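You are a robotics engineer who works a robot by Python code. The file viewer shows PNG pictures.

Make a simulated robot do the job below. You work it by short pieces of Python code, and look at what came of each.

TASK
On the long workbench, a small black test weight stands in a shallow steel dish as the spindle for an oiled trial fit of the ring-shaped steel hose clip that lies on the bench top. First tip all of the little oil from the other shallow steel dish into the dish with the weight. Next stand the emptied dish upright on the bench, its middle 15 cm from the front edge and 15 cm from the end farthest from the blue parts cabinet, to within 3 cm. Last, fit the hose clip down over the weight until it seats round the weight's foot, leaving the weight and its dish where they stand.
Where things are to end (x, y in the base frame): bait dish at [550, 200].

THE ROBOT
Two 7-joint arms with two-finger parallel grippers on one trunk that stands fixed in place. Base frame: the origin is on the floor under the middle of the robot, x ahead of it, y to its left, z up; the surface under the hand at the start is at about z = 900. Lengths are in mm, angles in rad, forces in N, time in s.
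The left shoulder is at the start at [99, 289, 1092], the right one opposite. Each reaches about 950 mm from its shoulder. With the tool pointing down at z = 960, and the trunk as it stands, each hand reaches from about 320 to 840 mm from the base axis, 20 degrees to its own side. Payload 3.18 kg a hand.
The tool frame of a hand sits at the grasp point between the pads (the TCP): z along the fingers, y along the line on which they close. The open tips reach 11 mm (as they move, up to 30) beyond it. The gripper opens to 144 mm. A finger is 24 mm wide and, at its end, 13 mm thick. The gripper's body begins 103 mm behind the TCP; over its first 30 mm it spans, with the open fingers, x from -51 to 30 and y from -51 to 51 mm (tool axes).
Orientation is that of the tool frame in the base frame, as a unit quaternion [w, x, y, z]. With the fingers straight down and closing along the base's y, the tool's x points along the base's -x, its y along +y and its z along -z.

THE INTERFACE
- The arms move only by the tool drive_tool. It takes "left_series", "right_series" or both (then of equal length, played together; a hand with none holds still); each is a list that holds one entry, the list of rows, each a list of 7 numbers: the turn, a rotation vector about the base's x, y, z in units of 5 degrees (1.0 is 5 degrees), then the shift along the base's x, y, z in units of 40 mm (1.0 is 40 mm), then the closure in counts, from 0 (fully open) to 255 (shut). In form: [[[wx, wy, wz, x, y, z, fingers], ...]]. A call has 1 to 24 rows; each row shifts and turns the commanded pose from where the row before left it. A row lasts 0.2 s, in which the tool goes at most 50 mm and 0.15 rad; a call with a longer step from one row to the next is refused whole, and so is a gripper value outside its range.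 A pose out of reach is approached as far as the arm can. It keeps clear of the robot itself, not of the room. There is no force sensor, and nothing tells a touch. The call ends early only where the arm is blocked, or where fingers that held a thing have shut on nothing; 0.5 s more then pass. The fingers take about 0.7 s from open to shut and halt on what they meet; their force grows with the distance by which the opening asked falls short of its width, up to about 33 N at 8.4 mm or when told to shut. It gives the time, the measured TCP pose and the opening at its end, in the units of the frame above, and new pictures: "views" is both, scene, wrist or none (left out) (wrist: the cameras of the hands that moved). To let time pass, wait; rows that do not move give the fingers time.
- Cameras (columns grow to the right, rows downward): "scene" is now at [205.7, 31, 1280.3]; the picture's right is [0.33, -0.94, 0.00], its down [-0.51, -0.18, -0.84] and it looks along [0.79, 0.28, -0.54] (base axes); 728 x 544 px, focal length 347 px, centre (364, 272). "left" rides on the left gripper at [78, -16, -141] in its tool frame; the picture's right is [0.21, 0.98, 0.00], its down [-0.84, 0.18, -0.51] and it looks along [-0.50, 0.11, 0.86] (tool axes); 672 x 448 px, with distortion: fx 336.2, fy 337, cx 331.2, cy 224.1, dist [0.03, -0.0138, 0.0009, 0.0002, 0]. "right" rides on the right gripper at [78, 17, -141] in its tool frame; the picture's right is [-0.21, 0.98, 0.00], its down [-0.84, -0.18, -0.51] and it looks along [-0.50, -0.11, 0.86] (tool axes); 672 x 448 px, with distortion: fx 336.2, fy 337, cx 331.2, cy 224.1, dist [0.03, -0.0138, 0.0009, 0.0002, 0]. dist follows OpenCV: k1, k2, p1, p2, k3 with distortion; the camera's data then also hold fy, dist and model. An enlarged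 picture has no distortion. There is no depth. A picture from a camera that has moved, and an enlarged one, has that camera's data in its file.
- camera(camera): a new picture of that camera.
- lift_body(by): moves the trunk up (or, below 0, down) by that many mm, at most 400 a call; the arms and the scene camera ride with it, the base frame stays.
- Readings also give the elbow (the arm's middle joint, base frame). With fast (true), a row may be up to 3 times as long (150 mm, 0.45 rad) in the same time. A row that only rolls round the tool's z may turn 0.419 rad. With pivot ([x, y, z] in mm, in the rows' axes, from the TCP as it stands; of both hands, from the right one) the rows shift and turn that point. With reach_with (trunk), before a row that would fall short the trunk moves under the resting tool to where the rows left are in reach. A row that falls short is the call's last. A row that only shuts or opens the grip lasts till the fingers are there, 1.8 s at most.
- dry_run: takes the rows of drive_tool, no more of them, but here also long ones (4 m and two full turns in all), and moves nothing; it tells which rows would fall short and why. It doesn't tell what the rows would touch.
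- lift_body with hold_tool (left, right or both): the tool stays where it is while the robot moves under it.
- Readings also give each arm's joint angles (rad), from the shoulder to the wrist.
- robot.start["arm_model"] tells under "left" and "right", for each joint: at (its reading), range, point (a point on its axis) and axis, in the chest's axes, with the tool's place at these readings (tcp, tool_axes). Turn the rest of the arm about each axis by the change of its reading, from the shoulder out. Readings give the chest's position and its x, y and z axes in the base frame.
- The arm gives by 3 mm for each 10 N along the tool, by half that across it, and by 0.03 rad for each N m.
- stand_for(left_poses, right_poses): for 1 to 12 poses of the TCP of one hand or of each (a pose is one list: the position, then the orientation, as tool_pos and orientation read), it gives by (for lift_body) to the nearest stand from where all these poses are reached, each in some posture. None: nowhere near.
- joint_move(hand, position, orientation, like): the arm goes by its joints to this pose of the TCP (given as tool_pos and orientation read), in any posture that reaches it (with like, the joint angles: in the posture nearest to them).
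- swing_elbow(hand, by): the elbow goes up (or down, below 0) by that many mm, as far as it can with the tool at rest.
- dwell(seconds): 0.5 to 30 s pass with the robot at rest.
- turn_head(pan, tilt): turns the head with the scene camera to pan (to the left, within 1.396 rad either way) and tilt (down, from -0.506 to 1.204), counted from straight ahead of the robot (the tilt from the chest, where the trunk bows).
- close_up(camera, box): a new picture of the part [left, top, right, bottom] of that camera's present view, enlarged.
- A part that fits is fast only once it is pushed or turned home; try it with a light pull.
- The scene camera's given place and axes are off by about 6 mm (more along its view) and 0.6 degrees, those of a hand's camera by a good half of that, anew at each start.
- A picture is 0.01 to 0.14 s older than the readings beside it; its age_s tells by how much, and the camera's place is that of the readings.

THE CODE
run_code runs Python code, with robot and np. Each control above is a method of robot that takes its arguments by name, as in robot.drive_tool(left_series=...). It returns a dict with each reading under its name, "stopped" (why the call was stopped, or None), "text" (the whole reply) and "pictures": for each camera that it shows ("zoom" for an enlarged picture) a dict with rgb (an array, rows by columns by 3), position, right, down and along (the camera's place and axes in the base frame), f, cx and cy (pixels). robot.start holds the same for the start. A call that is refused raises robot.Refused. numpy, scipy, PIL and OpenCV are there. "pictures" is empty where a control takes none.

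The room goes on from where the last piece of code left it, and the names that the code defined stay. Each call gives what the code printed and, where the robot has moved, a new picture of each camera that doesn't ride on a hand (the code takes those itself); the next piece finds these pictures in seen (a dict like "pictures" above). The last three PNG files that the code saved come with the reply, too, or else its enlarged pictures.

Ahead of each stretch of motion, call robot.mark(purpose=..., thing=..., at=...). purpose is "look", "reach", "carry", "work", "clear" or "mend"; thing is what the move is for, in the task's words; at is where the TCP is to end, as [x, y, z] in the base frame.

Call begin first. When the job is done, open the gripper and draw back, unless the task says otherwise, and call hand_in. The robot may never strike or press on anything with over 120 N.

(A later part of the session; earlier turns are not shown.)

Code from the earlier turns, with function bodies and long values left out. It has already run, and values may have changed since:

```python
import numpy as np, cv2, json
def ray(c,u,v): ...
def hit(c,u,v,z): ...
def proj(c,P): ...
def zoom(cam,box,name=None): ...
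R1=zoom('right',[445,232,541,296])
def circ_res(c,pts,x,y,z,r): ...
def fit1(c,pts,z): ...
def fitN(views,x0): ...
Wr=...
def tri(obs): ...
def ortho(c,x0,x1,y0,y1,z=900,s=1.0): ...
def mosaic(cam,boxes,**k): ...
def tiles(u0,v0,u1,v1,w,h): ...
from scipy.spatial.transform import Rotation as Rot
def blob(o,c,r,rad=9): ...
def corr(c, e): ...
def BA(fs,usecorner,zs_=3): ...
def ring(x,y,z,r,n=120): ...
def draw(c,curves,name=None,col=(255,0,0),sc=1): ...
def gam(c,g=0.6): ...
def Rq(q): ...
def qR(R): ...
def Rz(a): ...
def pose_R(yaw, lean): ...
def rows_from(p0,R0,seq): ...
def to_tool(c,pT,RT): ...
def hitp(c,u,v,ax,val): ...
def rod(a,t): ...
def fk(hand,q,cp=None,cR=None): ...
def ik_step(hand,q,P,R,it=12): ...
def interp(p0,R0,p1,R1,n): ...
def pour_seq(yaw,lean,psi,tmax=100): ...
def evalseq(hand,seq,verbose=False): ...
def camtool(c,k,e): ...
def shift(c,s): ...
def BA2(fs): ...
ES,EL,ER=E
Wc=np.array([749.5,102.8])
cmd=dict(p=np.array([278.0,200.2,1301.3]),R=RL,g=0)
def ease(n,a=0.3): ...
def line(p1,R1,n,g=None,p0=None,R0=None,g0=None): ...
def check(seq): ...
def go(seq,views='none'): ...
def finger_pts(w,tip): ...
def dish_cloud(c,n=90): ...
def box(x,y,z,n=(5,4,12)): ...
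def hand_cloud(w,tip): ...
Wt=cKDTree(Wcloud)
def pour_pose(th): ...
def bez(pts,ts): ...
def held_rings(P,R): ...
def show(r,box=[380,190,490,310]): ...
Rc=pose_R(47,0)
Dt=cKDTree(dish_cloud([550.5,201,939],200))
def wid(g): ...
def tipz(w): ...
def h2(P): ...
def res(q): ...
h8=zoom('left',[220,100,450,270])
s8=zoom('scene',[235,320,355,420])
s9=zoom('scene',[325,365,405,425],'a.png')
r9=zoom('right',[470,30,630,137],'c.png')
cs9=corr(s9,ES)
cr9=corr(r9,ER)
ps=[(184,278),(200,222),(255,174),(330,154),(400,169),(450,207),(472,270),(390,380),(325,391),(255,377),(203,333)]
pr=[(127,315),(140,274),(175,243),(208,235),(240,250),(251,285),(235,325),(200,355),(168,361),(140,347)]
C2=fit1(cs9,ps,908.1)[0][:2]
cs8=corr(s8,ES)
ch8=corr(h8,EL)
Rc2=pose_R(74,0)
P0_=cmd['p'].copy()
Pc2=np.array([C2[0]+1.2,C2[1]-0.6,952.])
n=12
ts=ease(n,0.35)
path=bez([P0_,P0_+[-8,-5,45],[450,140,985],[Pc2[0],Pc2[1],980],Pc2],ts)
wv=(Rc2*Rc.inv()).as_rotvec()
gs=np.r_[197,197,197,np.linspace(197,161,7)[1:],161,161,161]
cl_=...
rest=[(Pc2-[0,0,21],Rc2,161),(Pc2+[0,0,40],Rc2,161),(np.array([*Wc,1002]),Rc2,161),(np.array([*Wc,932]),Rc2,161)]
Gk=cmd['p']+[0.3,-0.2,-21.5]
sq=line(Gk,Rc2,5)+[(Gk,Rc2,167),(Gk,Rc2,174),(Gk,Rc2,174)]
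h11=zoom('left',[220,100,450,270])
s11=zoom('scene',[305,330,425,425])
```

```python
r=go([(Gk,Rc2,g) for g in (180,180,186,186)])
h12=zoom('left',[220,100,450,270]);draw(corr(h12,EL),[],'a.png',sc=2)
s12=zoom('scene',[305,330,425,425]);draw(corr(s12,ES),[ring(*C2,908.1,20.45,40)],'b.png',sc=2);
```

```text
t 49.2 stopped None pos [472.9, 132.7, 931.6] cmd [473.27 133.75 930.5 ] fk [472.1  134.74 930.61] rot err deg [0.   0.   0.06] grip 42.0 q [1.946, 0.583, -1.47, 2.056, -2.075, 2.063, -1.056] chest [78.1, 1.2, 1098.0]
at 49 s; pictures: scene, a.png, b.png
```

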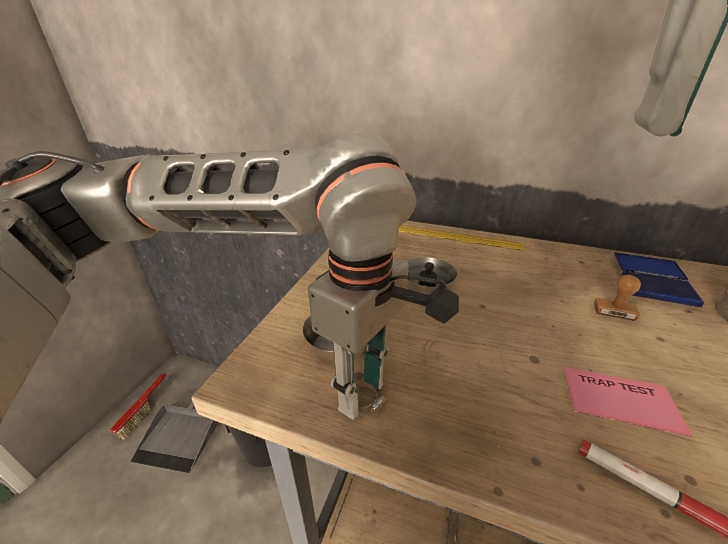

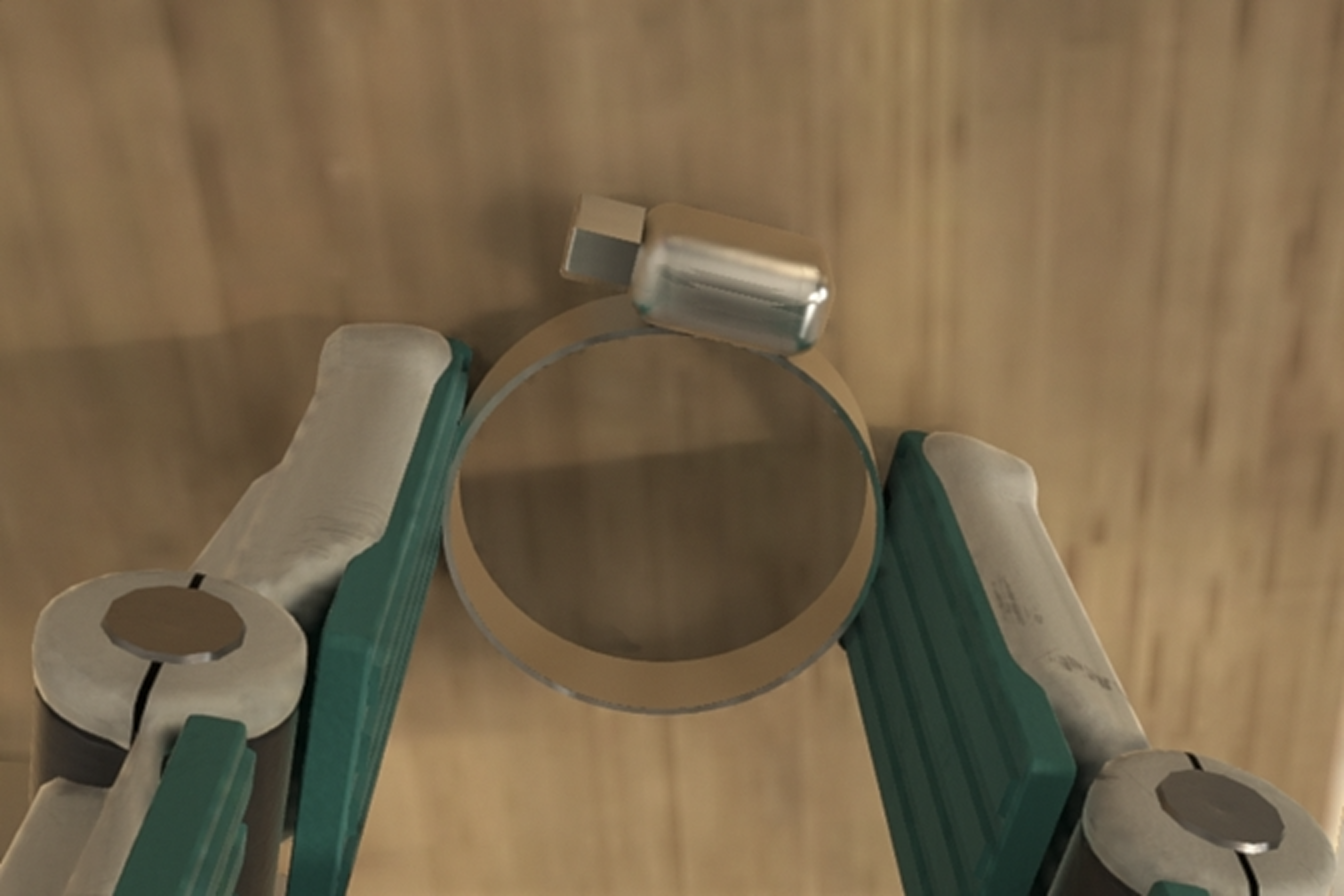

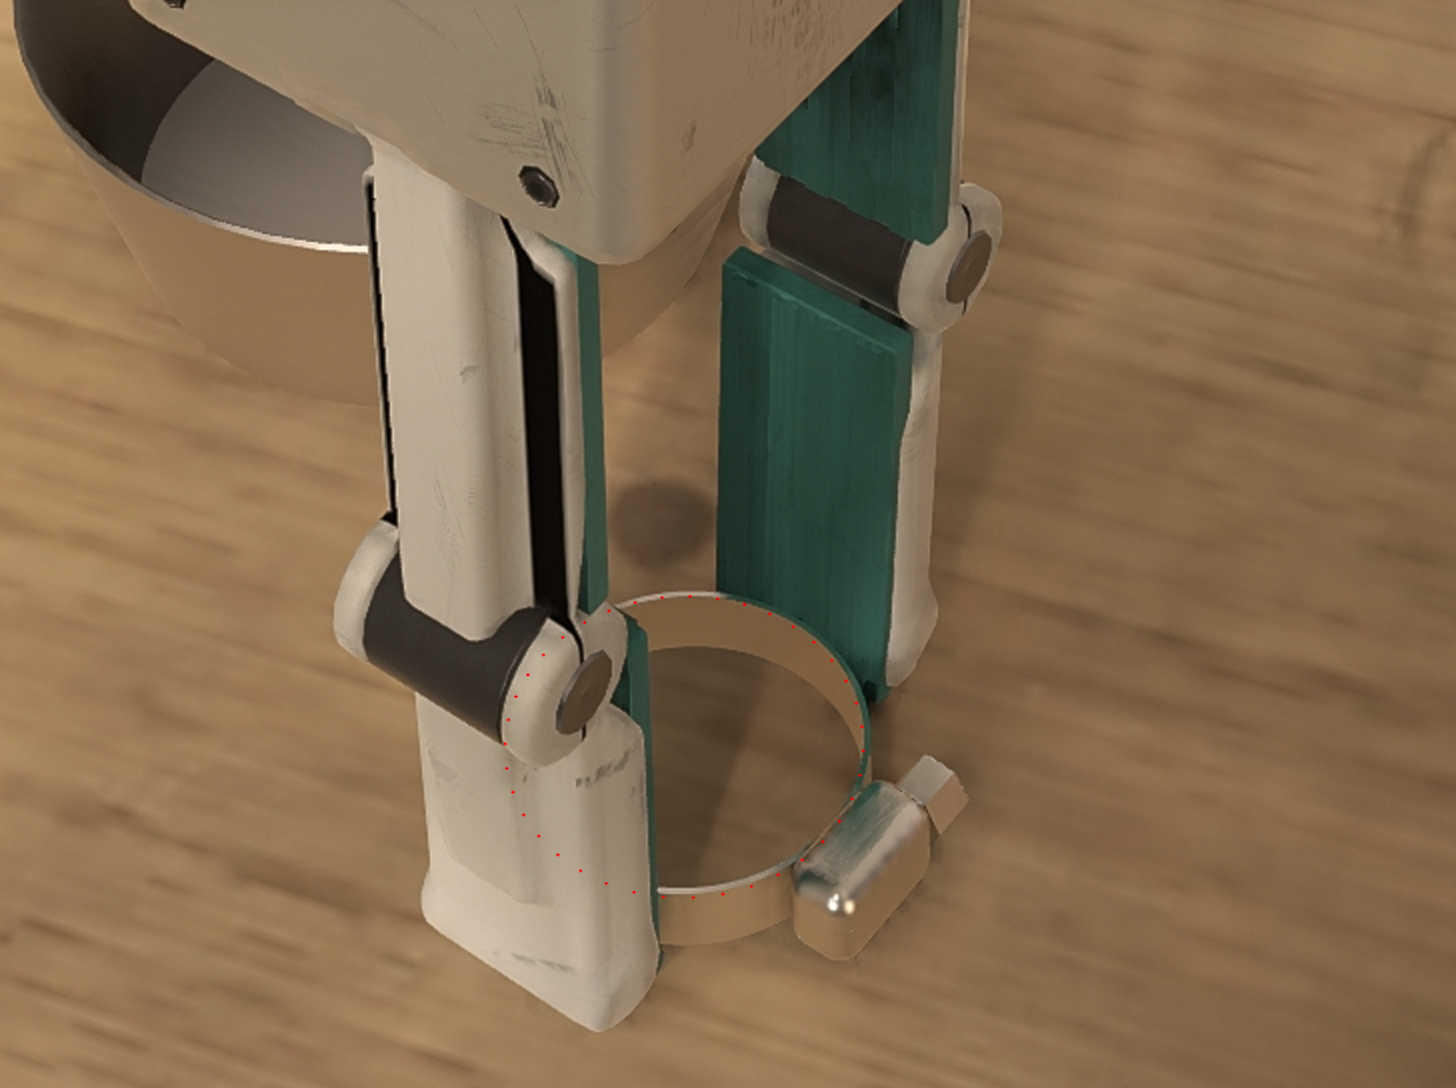

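```python
robot.mark(purpose='carry',thing='hose clip',at=[*Wc,932])
r=go(line(Gk+[2,-1,22],Rc2,5))
h13=zoom('left',[220,100,450,270]);draw(corr(h13,EL),[],'a.png',sc=2)
s13=zoom('scene',[305,330,425,425],'b.png')
```

```text
t 50.6 stopped None pos [473.4, 132.7, 952.3] cmd [475.27 132.75 952.5 ] fk [473.95 133.79 952.48] rot err deg [0.   0.   0.06] grip 42.0 q [1.988, 0.576, -1.456, 2.032, -2.046, 2.091, -1.08] chest [78.1, 1.2, 1098.0]
at 51 s; pictures: scene, a.png, b.png
```

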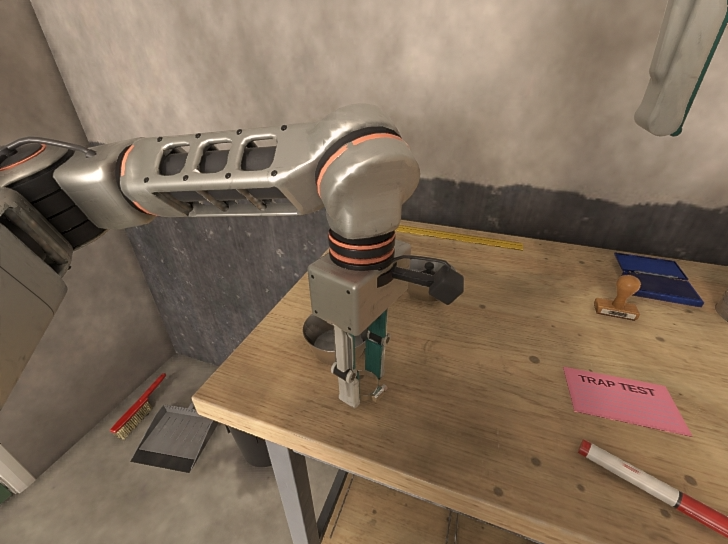

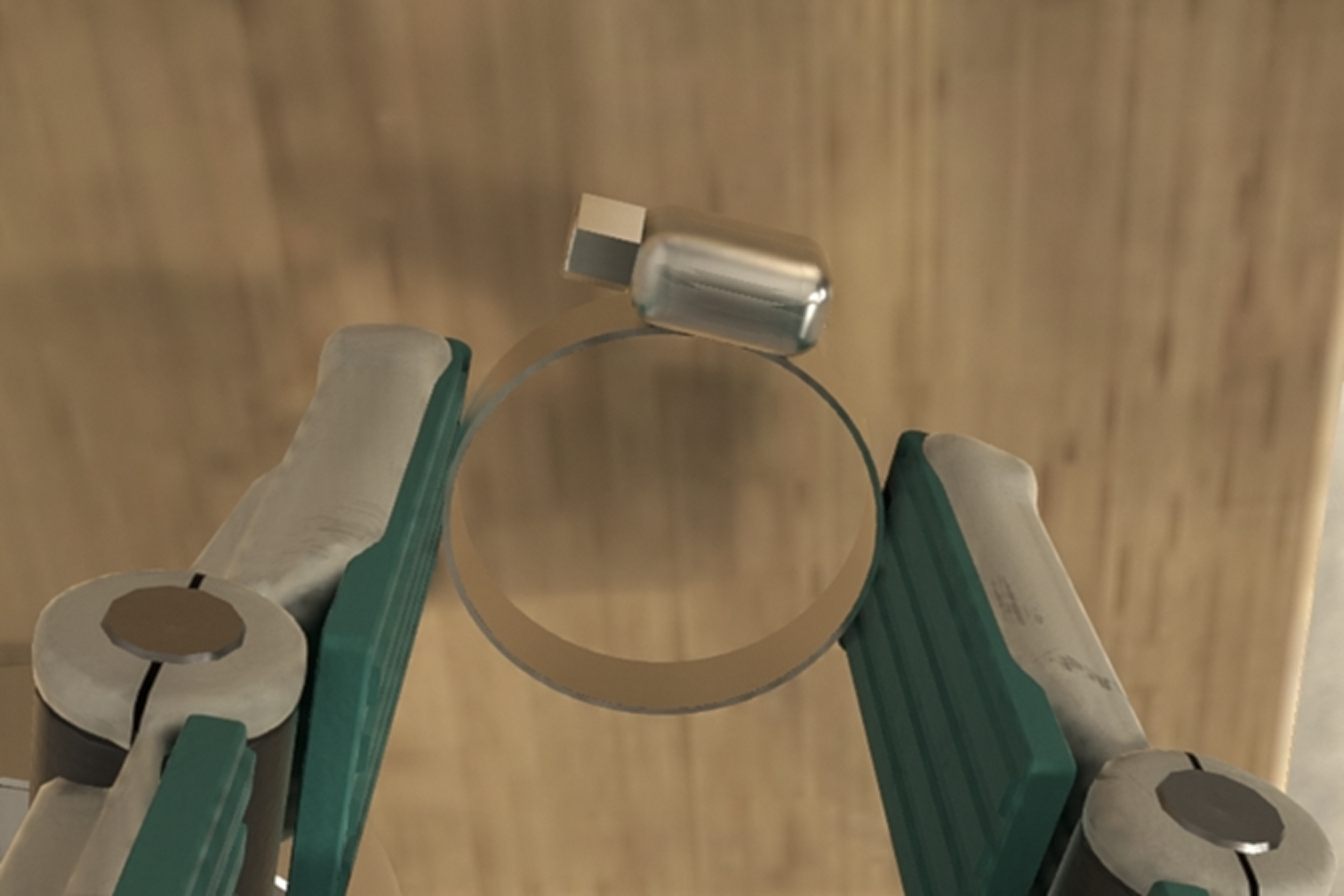

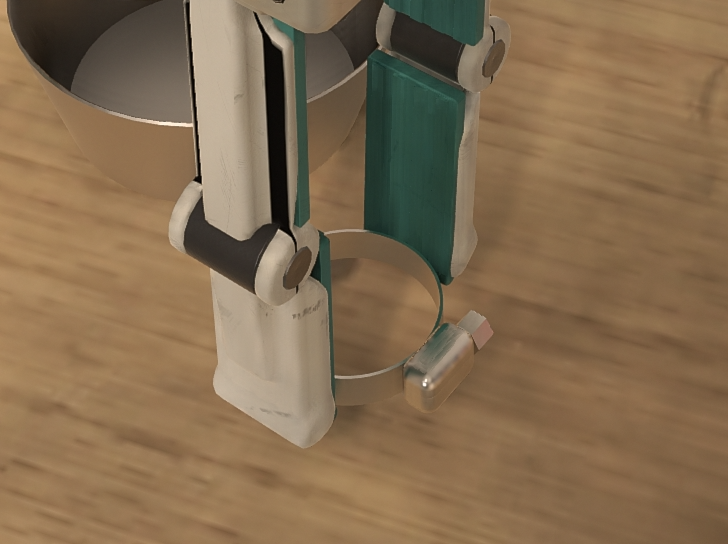

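```python
P0_=cmd['p'].copy();Pw=np.array([Wc[0]+1.2,Wc[1]-0.6,996.])
n=15;ts=ease(n,0.35)
path=bez([P0_,P0_+[15,-15,45],[600,100,1003],[720,102,1003],Pw],ts)
sq=[(P,Rc2,186) for P in path]
clipc=np.vstack([ring(0,0,22.5,21,40),ring(0,0,31.5,21,40),box((20,29),(-15,9),(22,31.5),(3,6,3))])
hc2=np.vstack([hand_cloud(42,29.7),clipc])
cl_=[int(min(Dt.query(R.apply(hc2)+P)[0].min(),Wt.query(R.apply(hc2)+P)[0].min())) for P,R,g in sq];print(cl_)
if check(sq+[(Pw-[0,0,65],Rc2,186)]) and min(cl_)>=8:
    r=go(sq)
    cur=[ring(*Wc,939,51.5),ring(*Wc,951.5,9,24),ring(*Wc,931.5,16.3,40)]
    h14=zoom('left',[220,80,450,260]);draw(gam(corr(h14,EL),0.7),cur,'a.png',sc=2)
    s14=zoom('scene',[379,222,479,307]);draw(gam(corr(s14,ES),0.7),cur,'b.png',sc=2)
    r14=zoom('right',[440,225,560,315]);draw(gam(corr(r14,ER),0.7),cur,'c.png',sc=2)
```

```text
[25, 25, 23, 20, 22, 28, 35, 44, 33, 28, 14, 11, 10, 13, 13]
rows 16 max step mm 65.0 rad 0.0
every row is in reach
t 54.3 stopped None pos [750.8, 102.8, 996.4] cmd [750.7 102.2 996. ] fk [748.72 103.82 996.67] rot err deg [ 0.05 -0.25 -0.01] grip 42.0 q [2.087, -0.042, -1.777, 0.49, -1.984, 2.129, -2.056] chest [78.0, 1.3, 1098.0]
at 54 s; pictures: scene, a.png, b.png, c.png
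```

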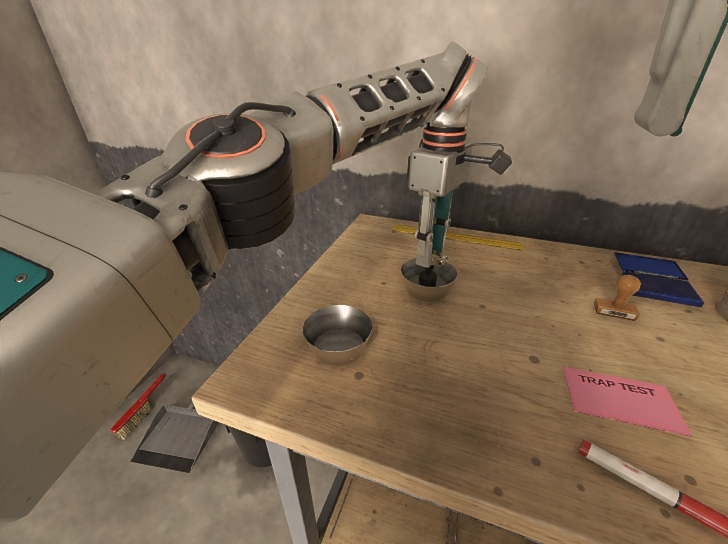

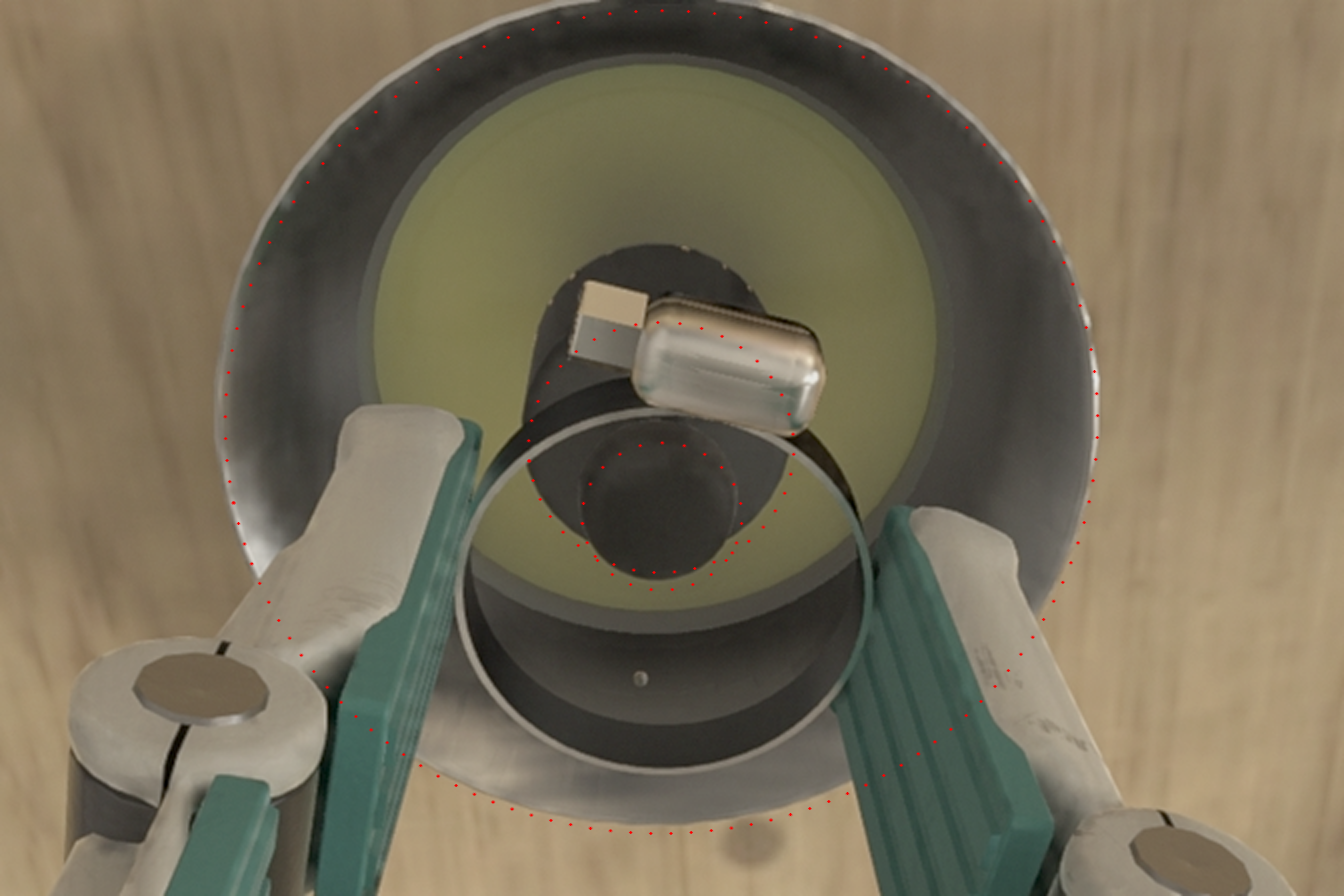

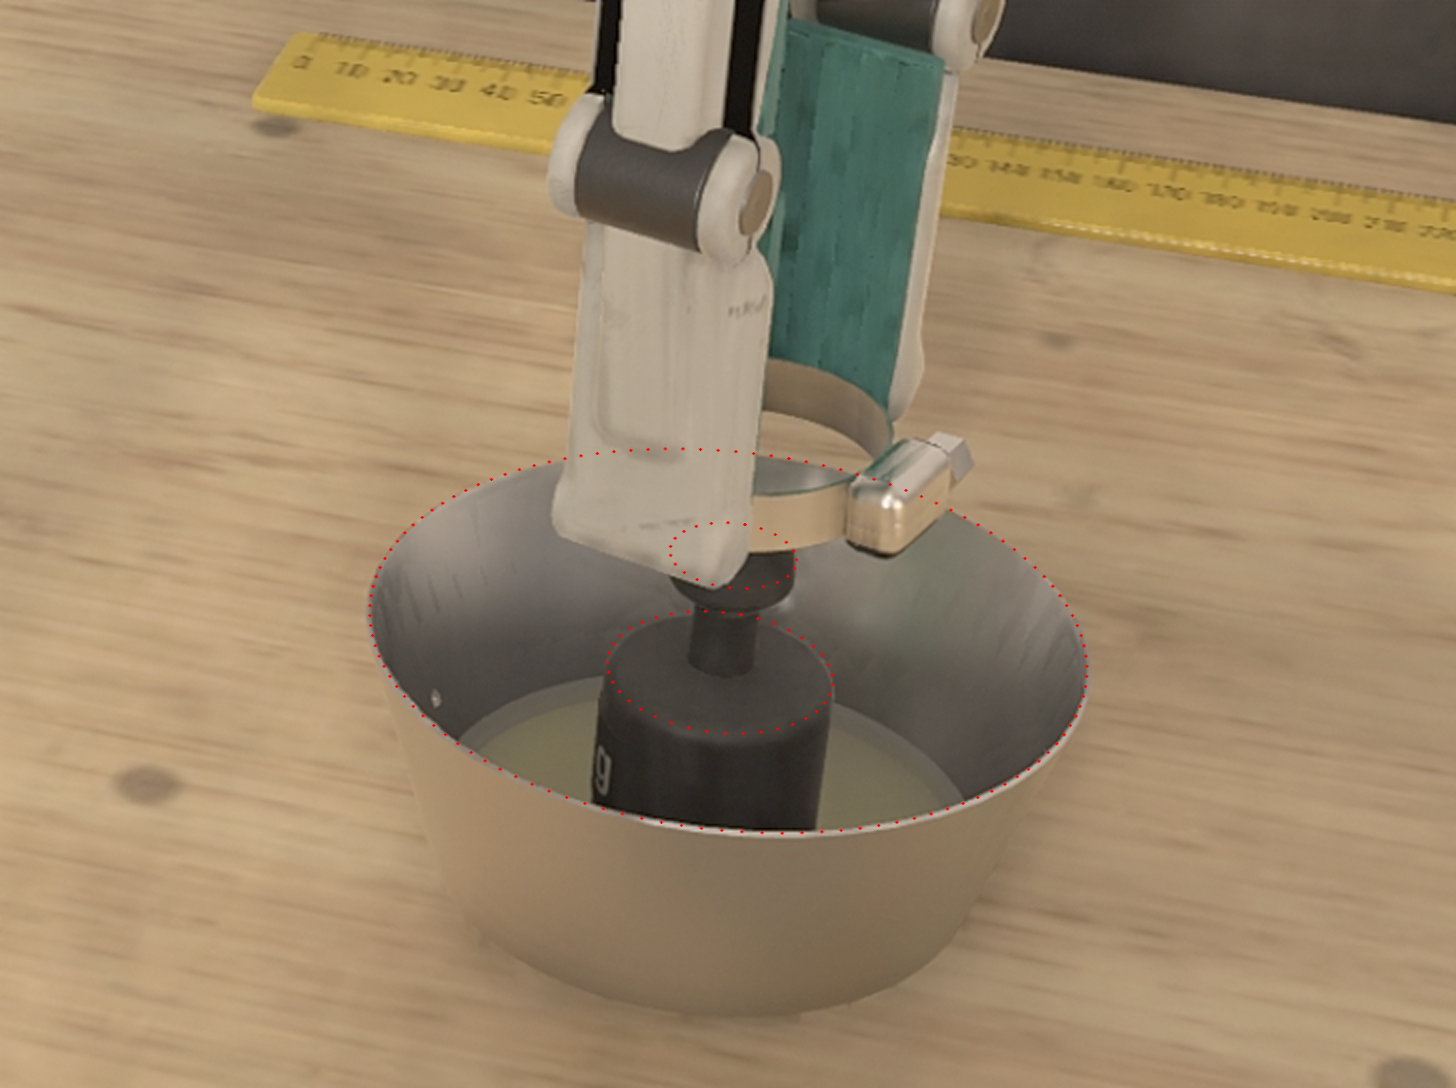

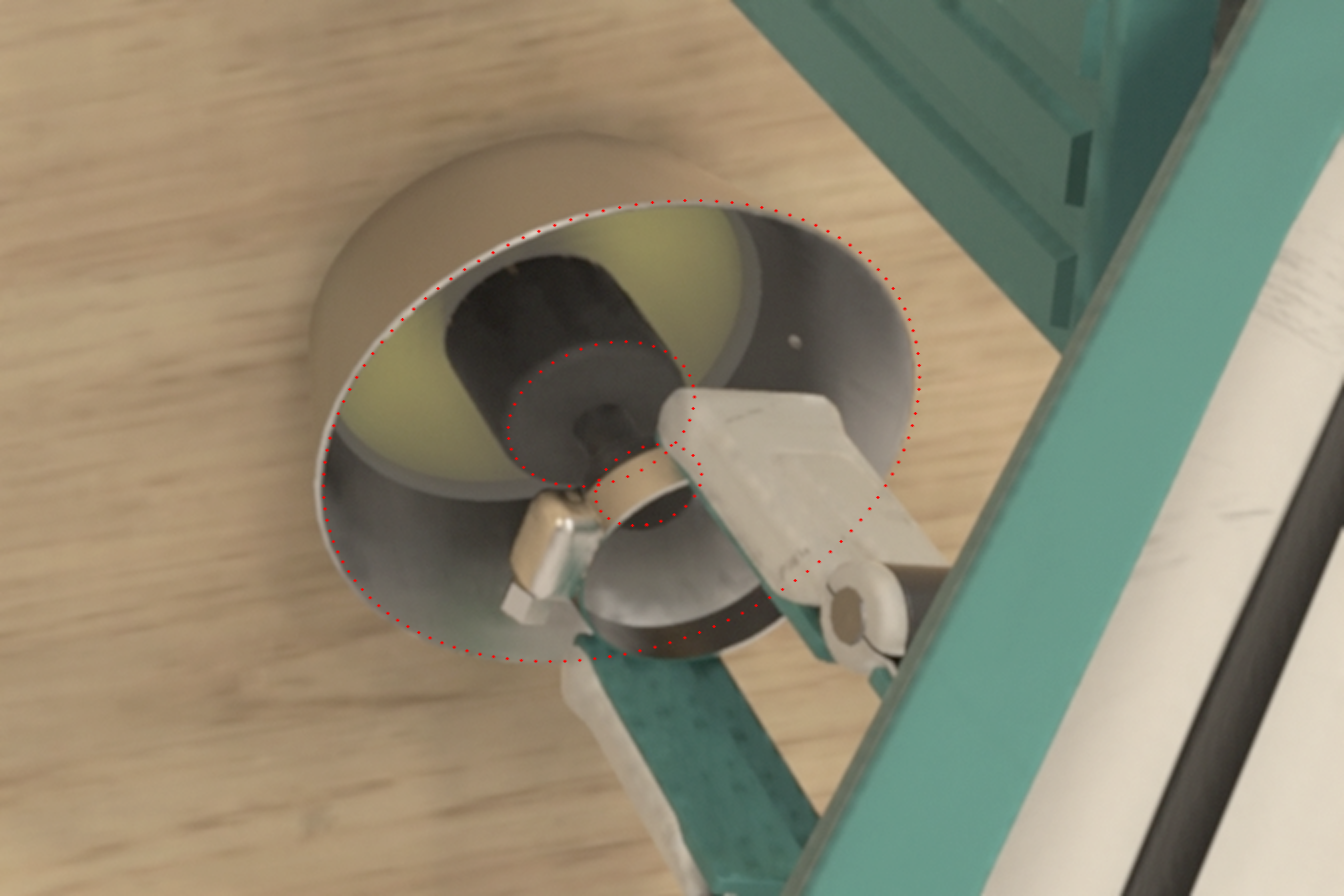

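```python
ch=corr(h14,EL);cs=corr(s14,ES)
rim_h=h2([(218,410),(235,296),(300,167),(400,70),(520,13),(800,14),(920,75),(1020,180),(1085,310),(1098,420),(1070,560),(760,815),(660,824),(540,811),(430,768)])
clip_h=h2([(460,595),(475,520),(530,452),(600,419),(650,412),(790,444),(845,505),(869,595),(845,677),(780,742),(665,772),(560,748),(490,688)])
rim_s=h2([(369,605),(400,537),(480,483),(550,461),(1000,541),(1060,598),(1087,675),(1050,757),(940,815),(790,834),(620,815),(480,760),(395,682)])
clip_s=h2([(775,360),(830,372),(870,397),(892,430),(840,485),(800,493),(760,496)])
for z in (938,939,940,941): print(z,fit1(ch,rim_h,z),fit1(cs,rim_s,z))
for z in (973,974,975,976): print(z,fit1(ch,clip_h,z),fit1(cs,clip_s,z))
print('oil',[ (z,fit1(ch,h2([(373,330),(420,180),(530,92),(660,65),(790,98),(890,185),(936,330),(800,575),(660,610),(540,588)]),z)) for z in (902,904,906)])
print('knob',fit1(ch,h2([(580,505),(600,555),(657,579),(715,558),(738,505)]),953),'body',fit1(ch,h2([(522,420),(530,475),(560,523),(750,527),(785,470)]),932.5))
print('floor W',[ (z,fit1(corr(R1,ER),[(150,245),(200,277),(260,286),(398,220),(425,175),(428,120)],z)[0]) for z in (899,900,901,902)],fit1(corr(R1,ER),Wr[2][1],939))
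```

```text
938 (array([749.84, 101.78,  52.05]), np.float64(0.18216788059713246)) (array([750.69, 102.89,  51.77]), np.float64(0.2636655598729095))
939 (array([749.82, 101.38,  51.77]), np.float64(0.18119777339938)) (array([749.11, 102.68,  51.63]), np.float64(0.26291452921793923))
940 (array([749.8 , 100.98,  51.5 ]), np.float64(0.18022766620162928)) (array([747.54, 102.47,  51.48]), np.float64(0.262163498562924))
941 (array([749.78, 100.58,  51.22]), np.float64(0.1792575590038758)) (array([745.97, 102.27,  51.33]), np.float64(0.2614124679079326))
973 (array([749.3 , 102.66,  20.67]), np.float64(0.16173563371459992)) (array([750.32, 102.51,  19.71]), np.float64(0.2640126719774865))
974 (array([749.28, 102.16,  20.54]), np.float64(0.1606770240948488)) (array([748.57, 102.28,  19.65]), np.float64(0.2631773781931844))
975 (array([749.25, 101.66,  20.4 ]), np.float64(0.15961841447509484)) (array([746.82, 102.05,  19.59]), np.float64(0.2623420844089468))
976 (array([749.23, 101.16,  20.27]), np.float64(0.15855980485534454)) (array([745.07, 101.82,  19.53]), np.float64(0.26150679062465504))
oil [(902, (array([750.1 , 101.06,  38.65]), np.float64(0.21201115697874584))), (904, (array([750.06, 100.39,  38.31]), np.float64(0.21011634928446962))), (906, (array([750.02,  99.72,  37.96]), np.float64(0.20822154159018405)))]
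knob (array([749.66, 100.91,   8.8 ]), np.float64(0.019887296034634135)) body (array([749.87, 100.74,  16.38]), np.float64(0.09433711734279296))
floor W [(899, array([750.93, 102.59,  38.83])), (900, array([750.11, 102.19,  38.76])), (901, array([749.28, 101.79,  38.68])), (902, array([748.45, 101.39,  38.61]))] (array([749.65, 101.69,  51.29]), np.float64(0.24719344767660842))
at 54 s; pictures: none, as the robot has not moved
```

```python
Pw2=cmd['p']+[0.5,-1.0,0]
robot.mark(purpose='work',thing='hose clip over the weight',at=[Pw2[0],Pw2[1],932])
sq=line([Pw2[0],Pw2[1],946],Rc2,12)
for i,(P,R,g) in enumerate(sq): P[:2]=cmd['p'][:2]+(Pw2-cmd['p'])[:2]*min(1,(i+1)/3)
r=go(sq)
h15=zoom('left',[200,100,470,310]);draw(gam(corr(h15,EL),0.7),[],'a.png',sc=2)
s15=zoom('scene',[379,222,479,307]);draw(gam(corr(s15,ES),0.7),cur,'b.png',sc=2)
r15=zoom('right',[440,225,560,315]);draw(gam(corr(r15,ER),0.7),cur,'c.png',sc=2);
```

```text
t 57.1 stopped None pos [750.9, 102.4, 946.8] cmd [751.2 101.2 946. ] fk [749.33 101.87 947.76] rot err deg [ 0.12 -0.34 -0.01] grip 42.0 q [2.018, 0.016, -1.744, 0.623, -1.984, 2.016, -1.923] chest [78.0, 1.2, 1098.0]
at 57 s; pictures: scene, a.png, b.png, c.png
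```

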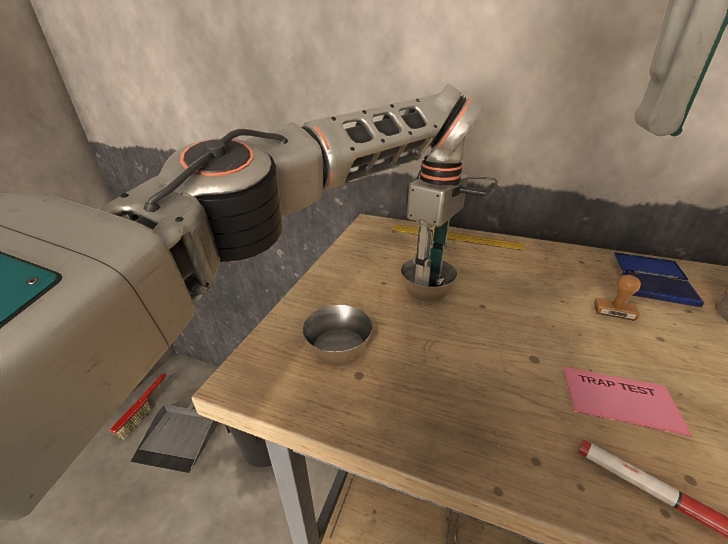

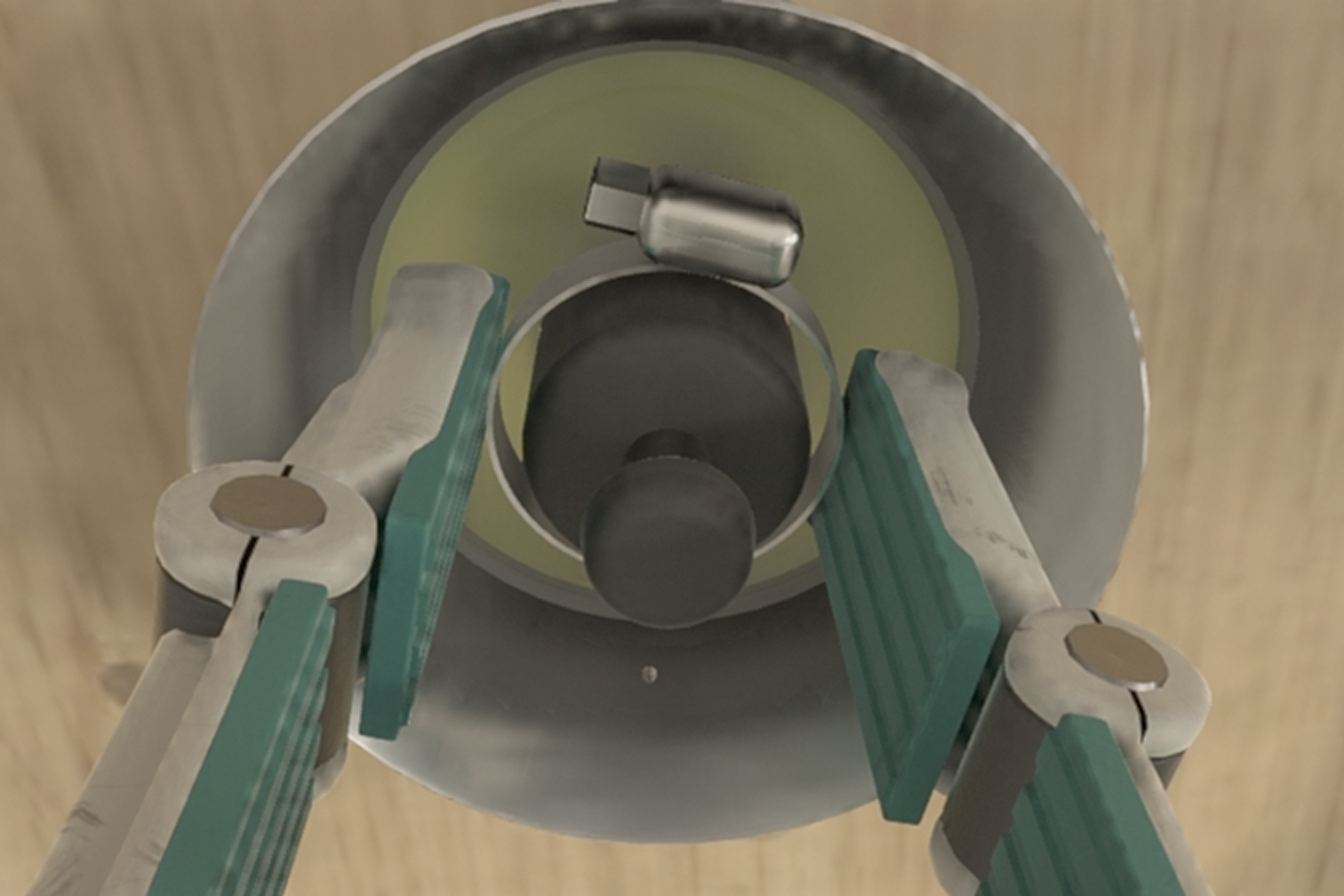

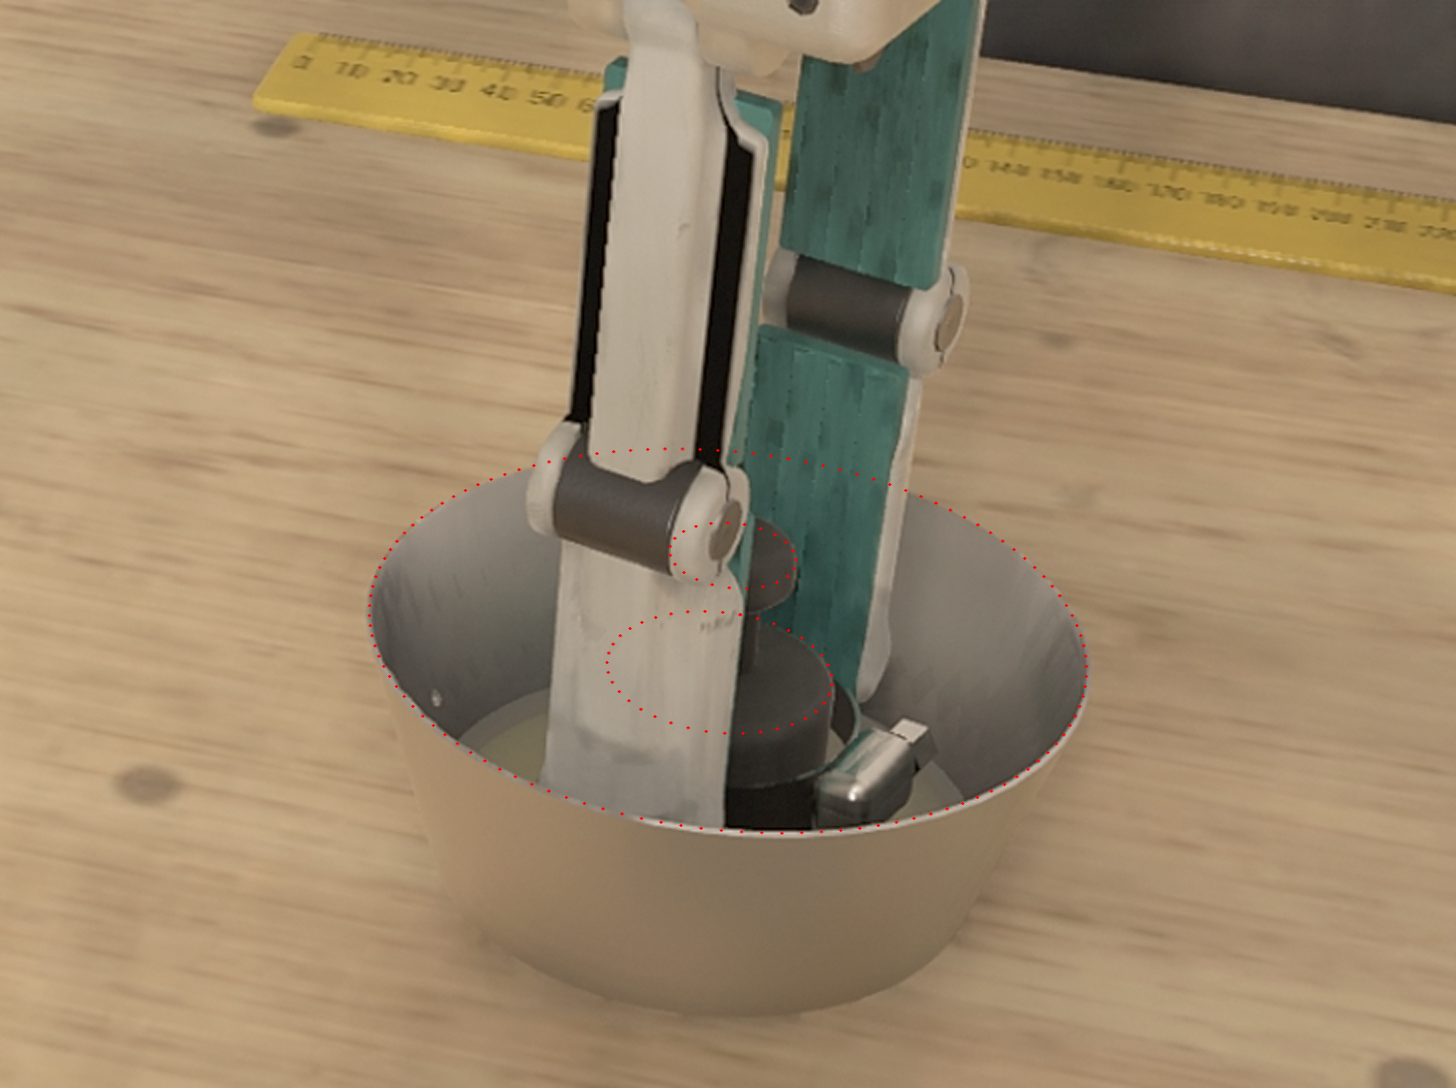

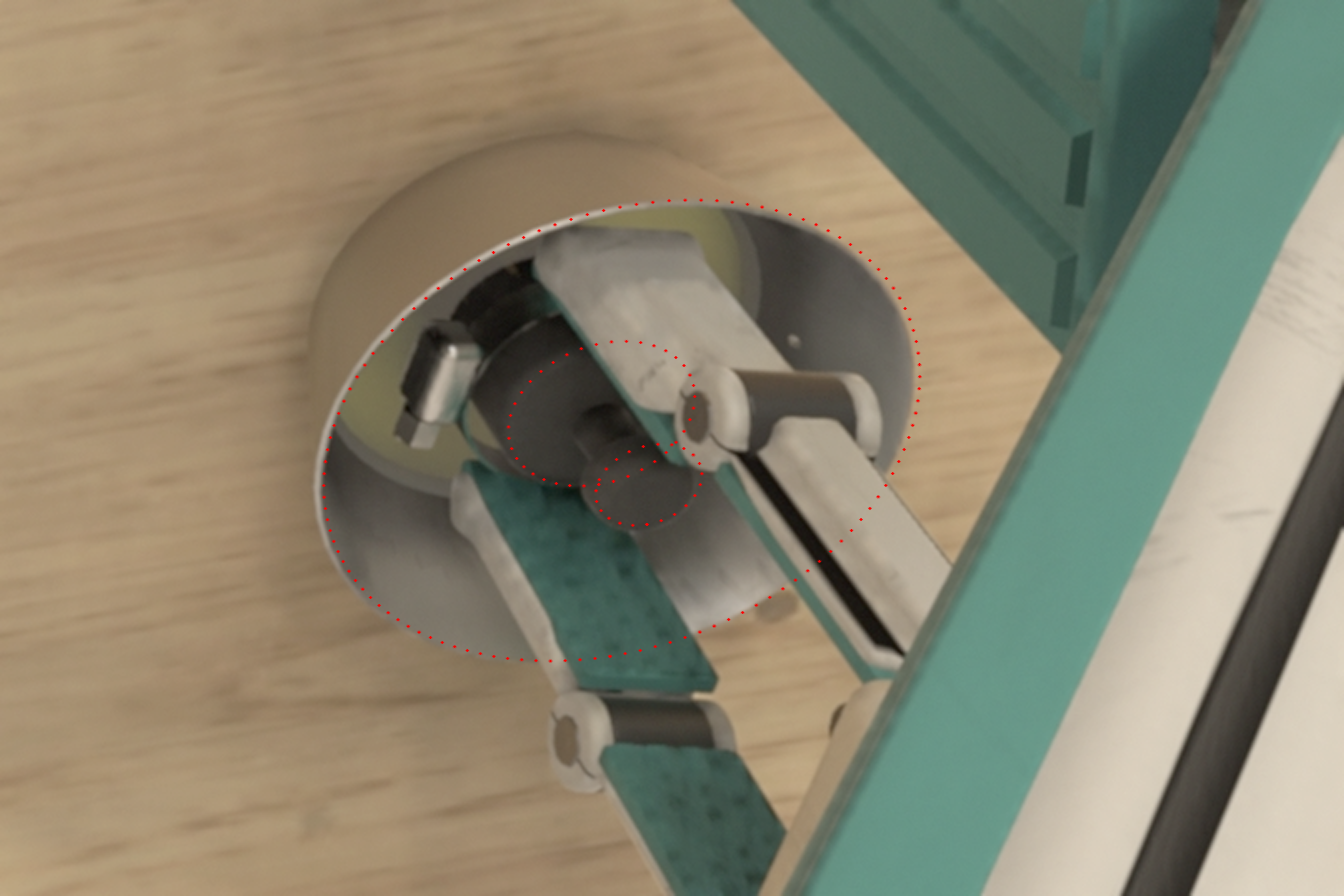

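```python
Ps=np.array([cmd['p'][0],cmd['p'][1],931.2])
r=go(line(Ps,Rc2,7)+[(Ps,Rc2,186)])
h16=zoom('left',[190,100,480,330]);draw(gam(corr(h16,EL),0.7),[],'a.png',sc=2)
s16=zoom('scene',[379,222,479,307]);draw(gam(corr(s16,ES),0.7),cur,'b.png',sc=2)
h16b=zoom('left',[220,100,450,270]);draw(gam(corr(h16b,EL),0.7),[],'c.png',sc=2);
```

```text
t 58.8 stopped None pos [749.5, 102.1, 934.2] cmd [751.2 101.2 931.2] fk [749.31 102.23 934.44] rot err deg [ 0.18 -0.43  0.15] grip 42.0 q [1.997, 0.028, -1.738, 0.648, -1.986, 1.988, -1.895] chest [77.6, 1.2, 1098.2]
at 59 s; pictures: scene, a.png, b.png, c.png
```

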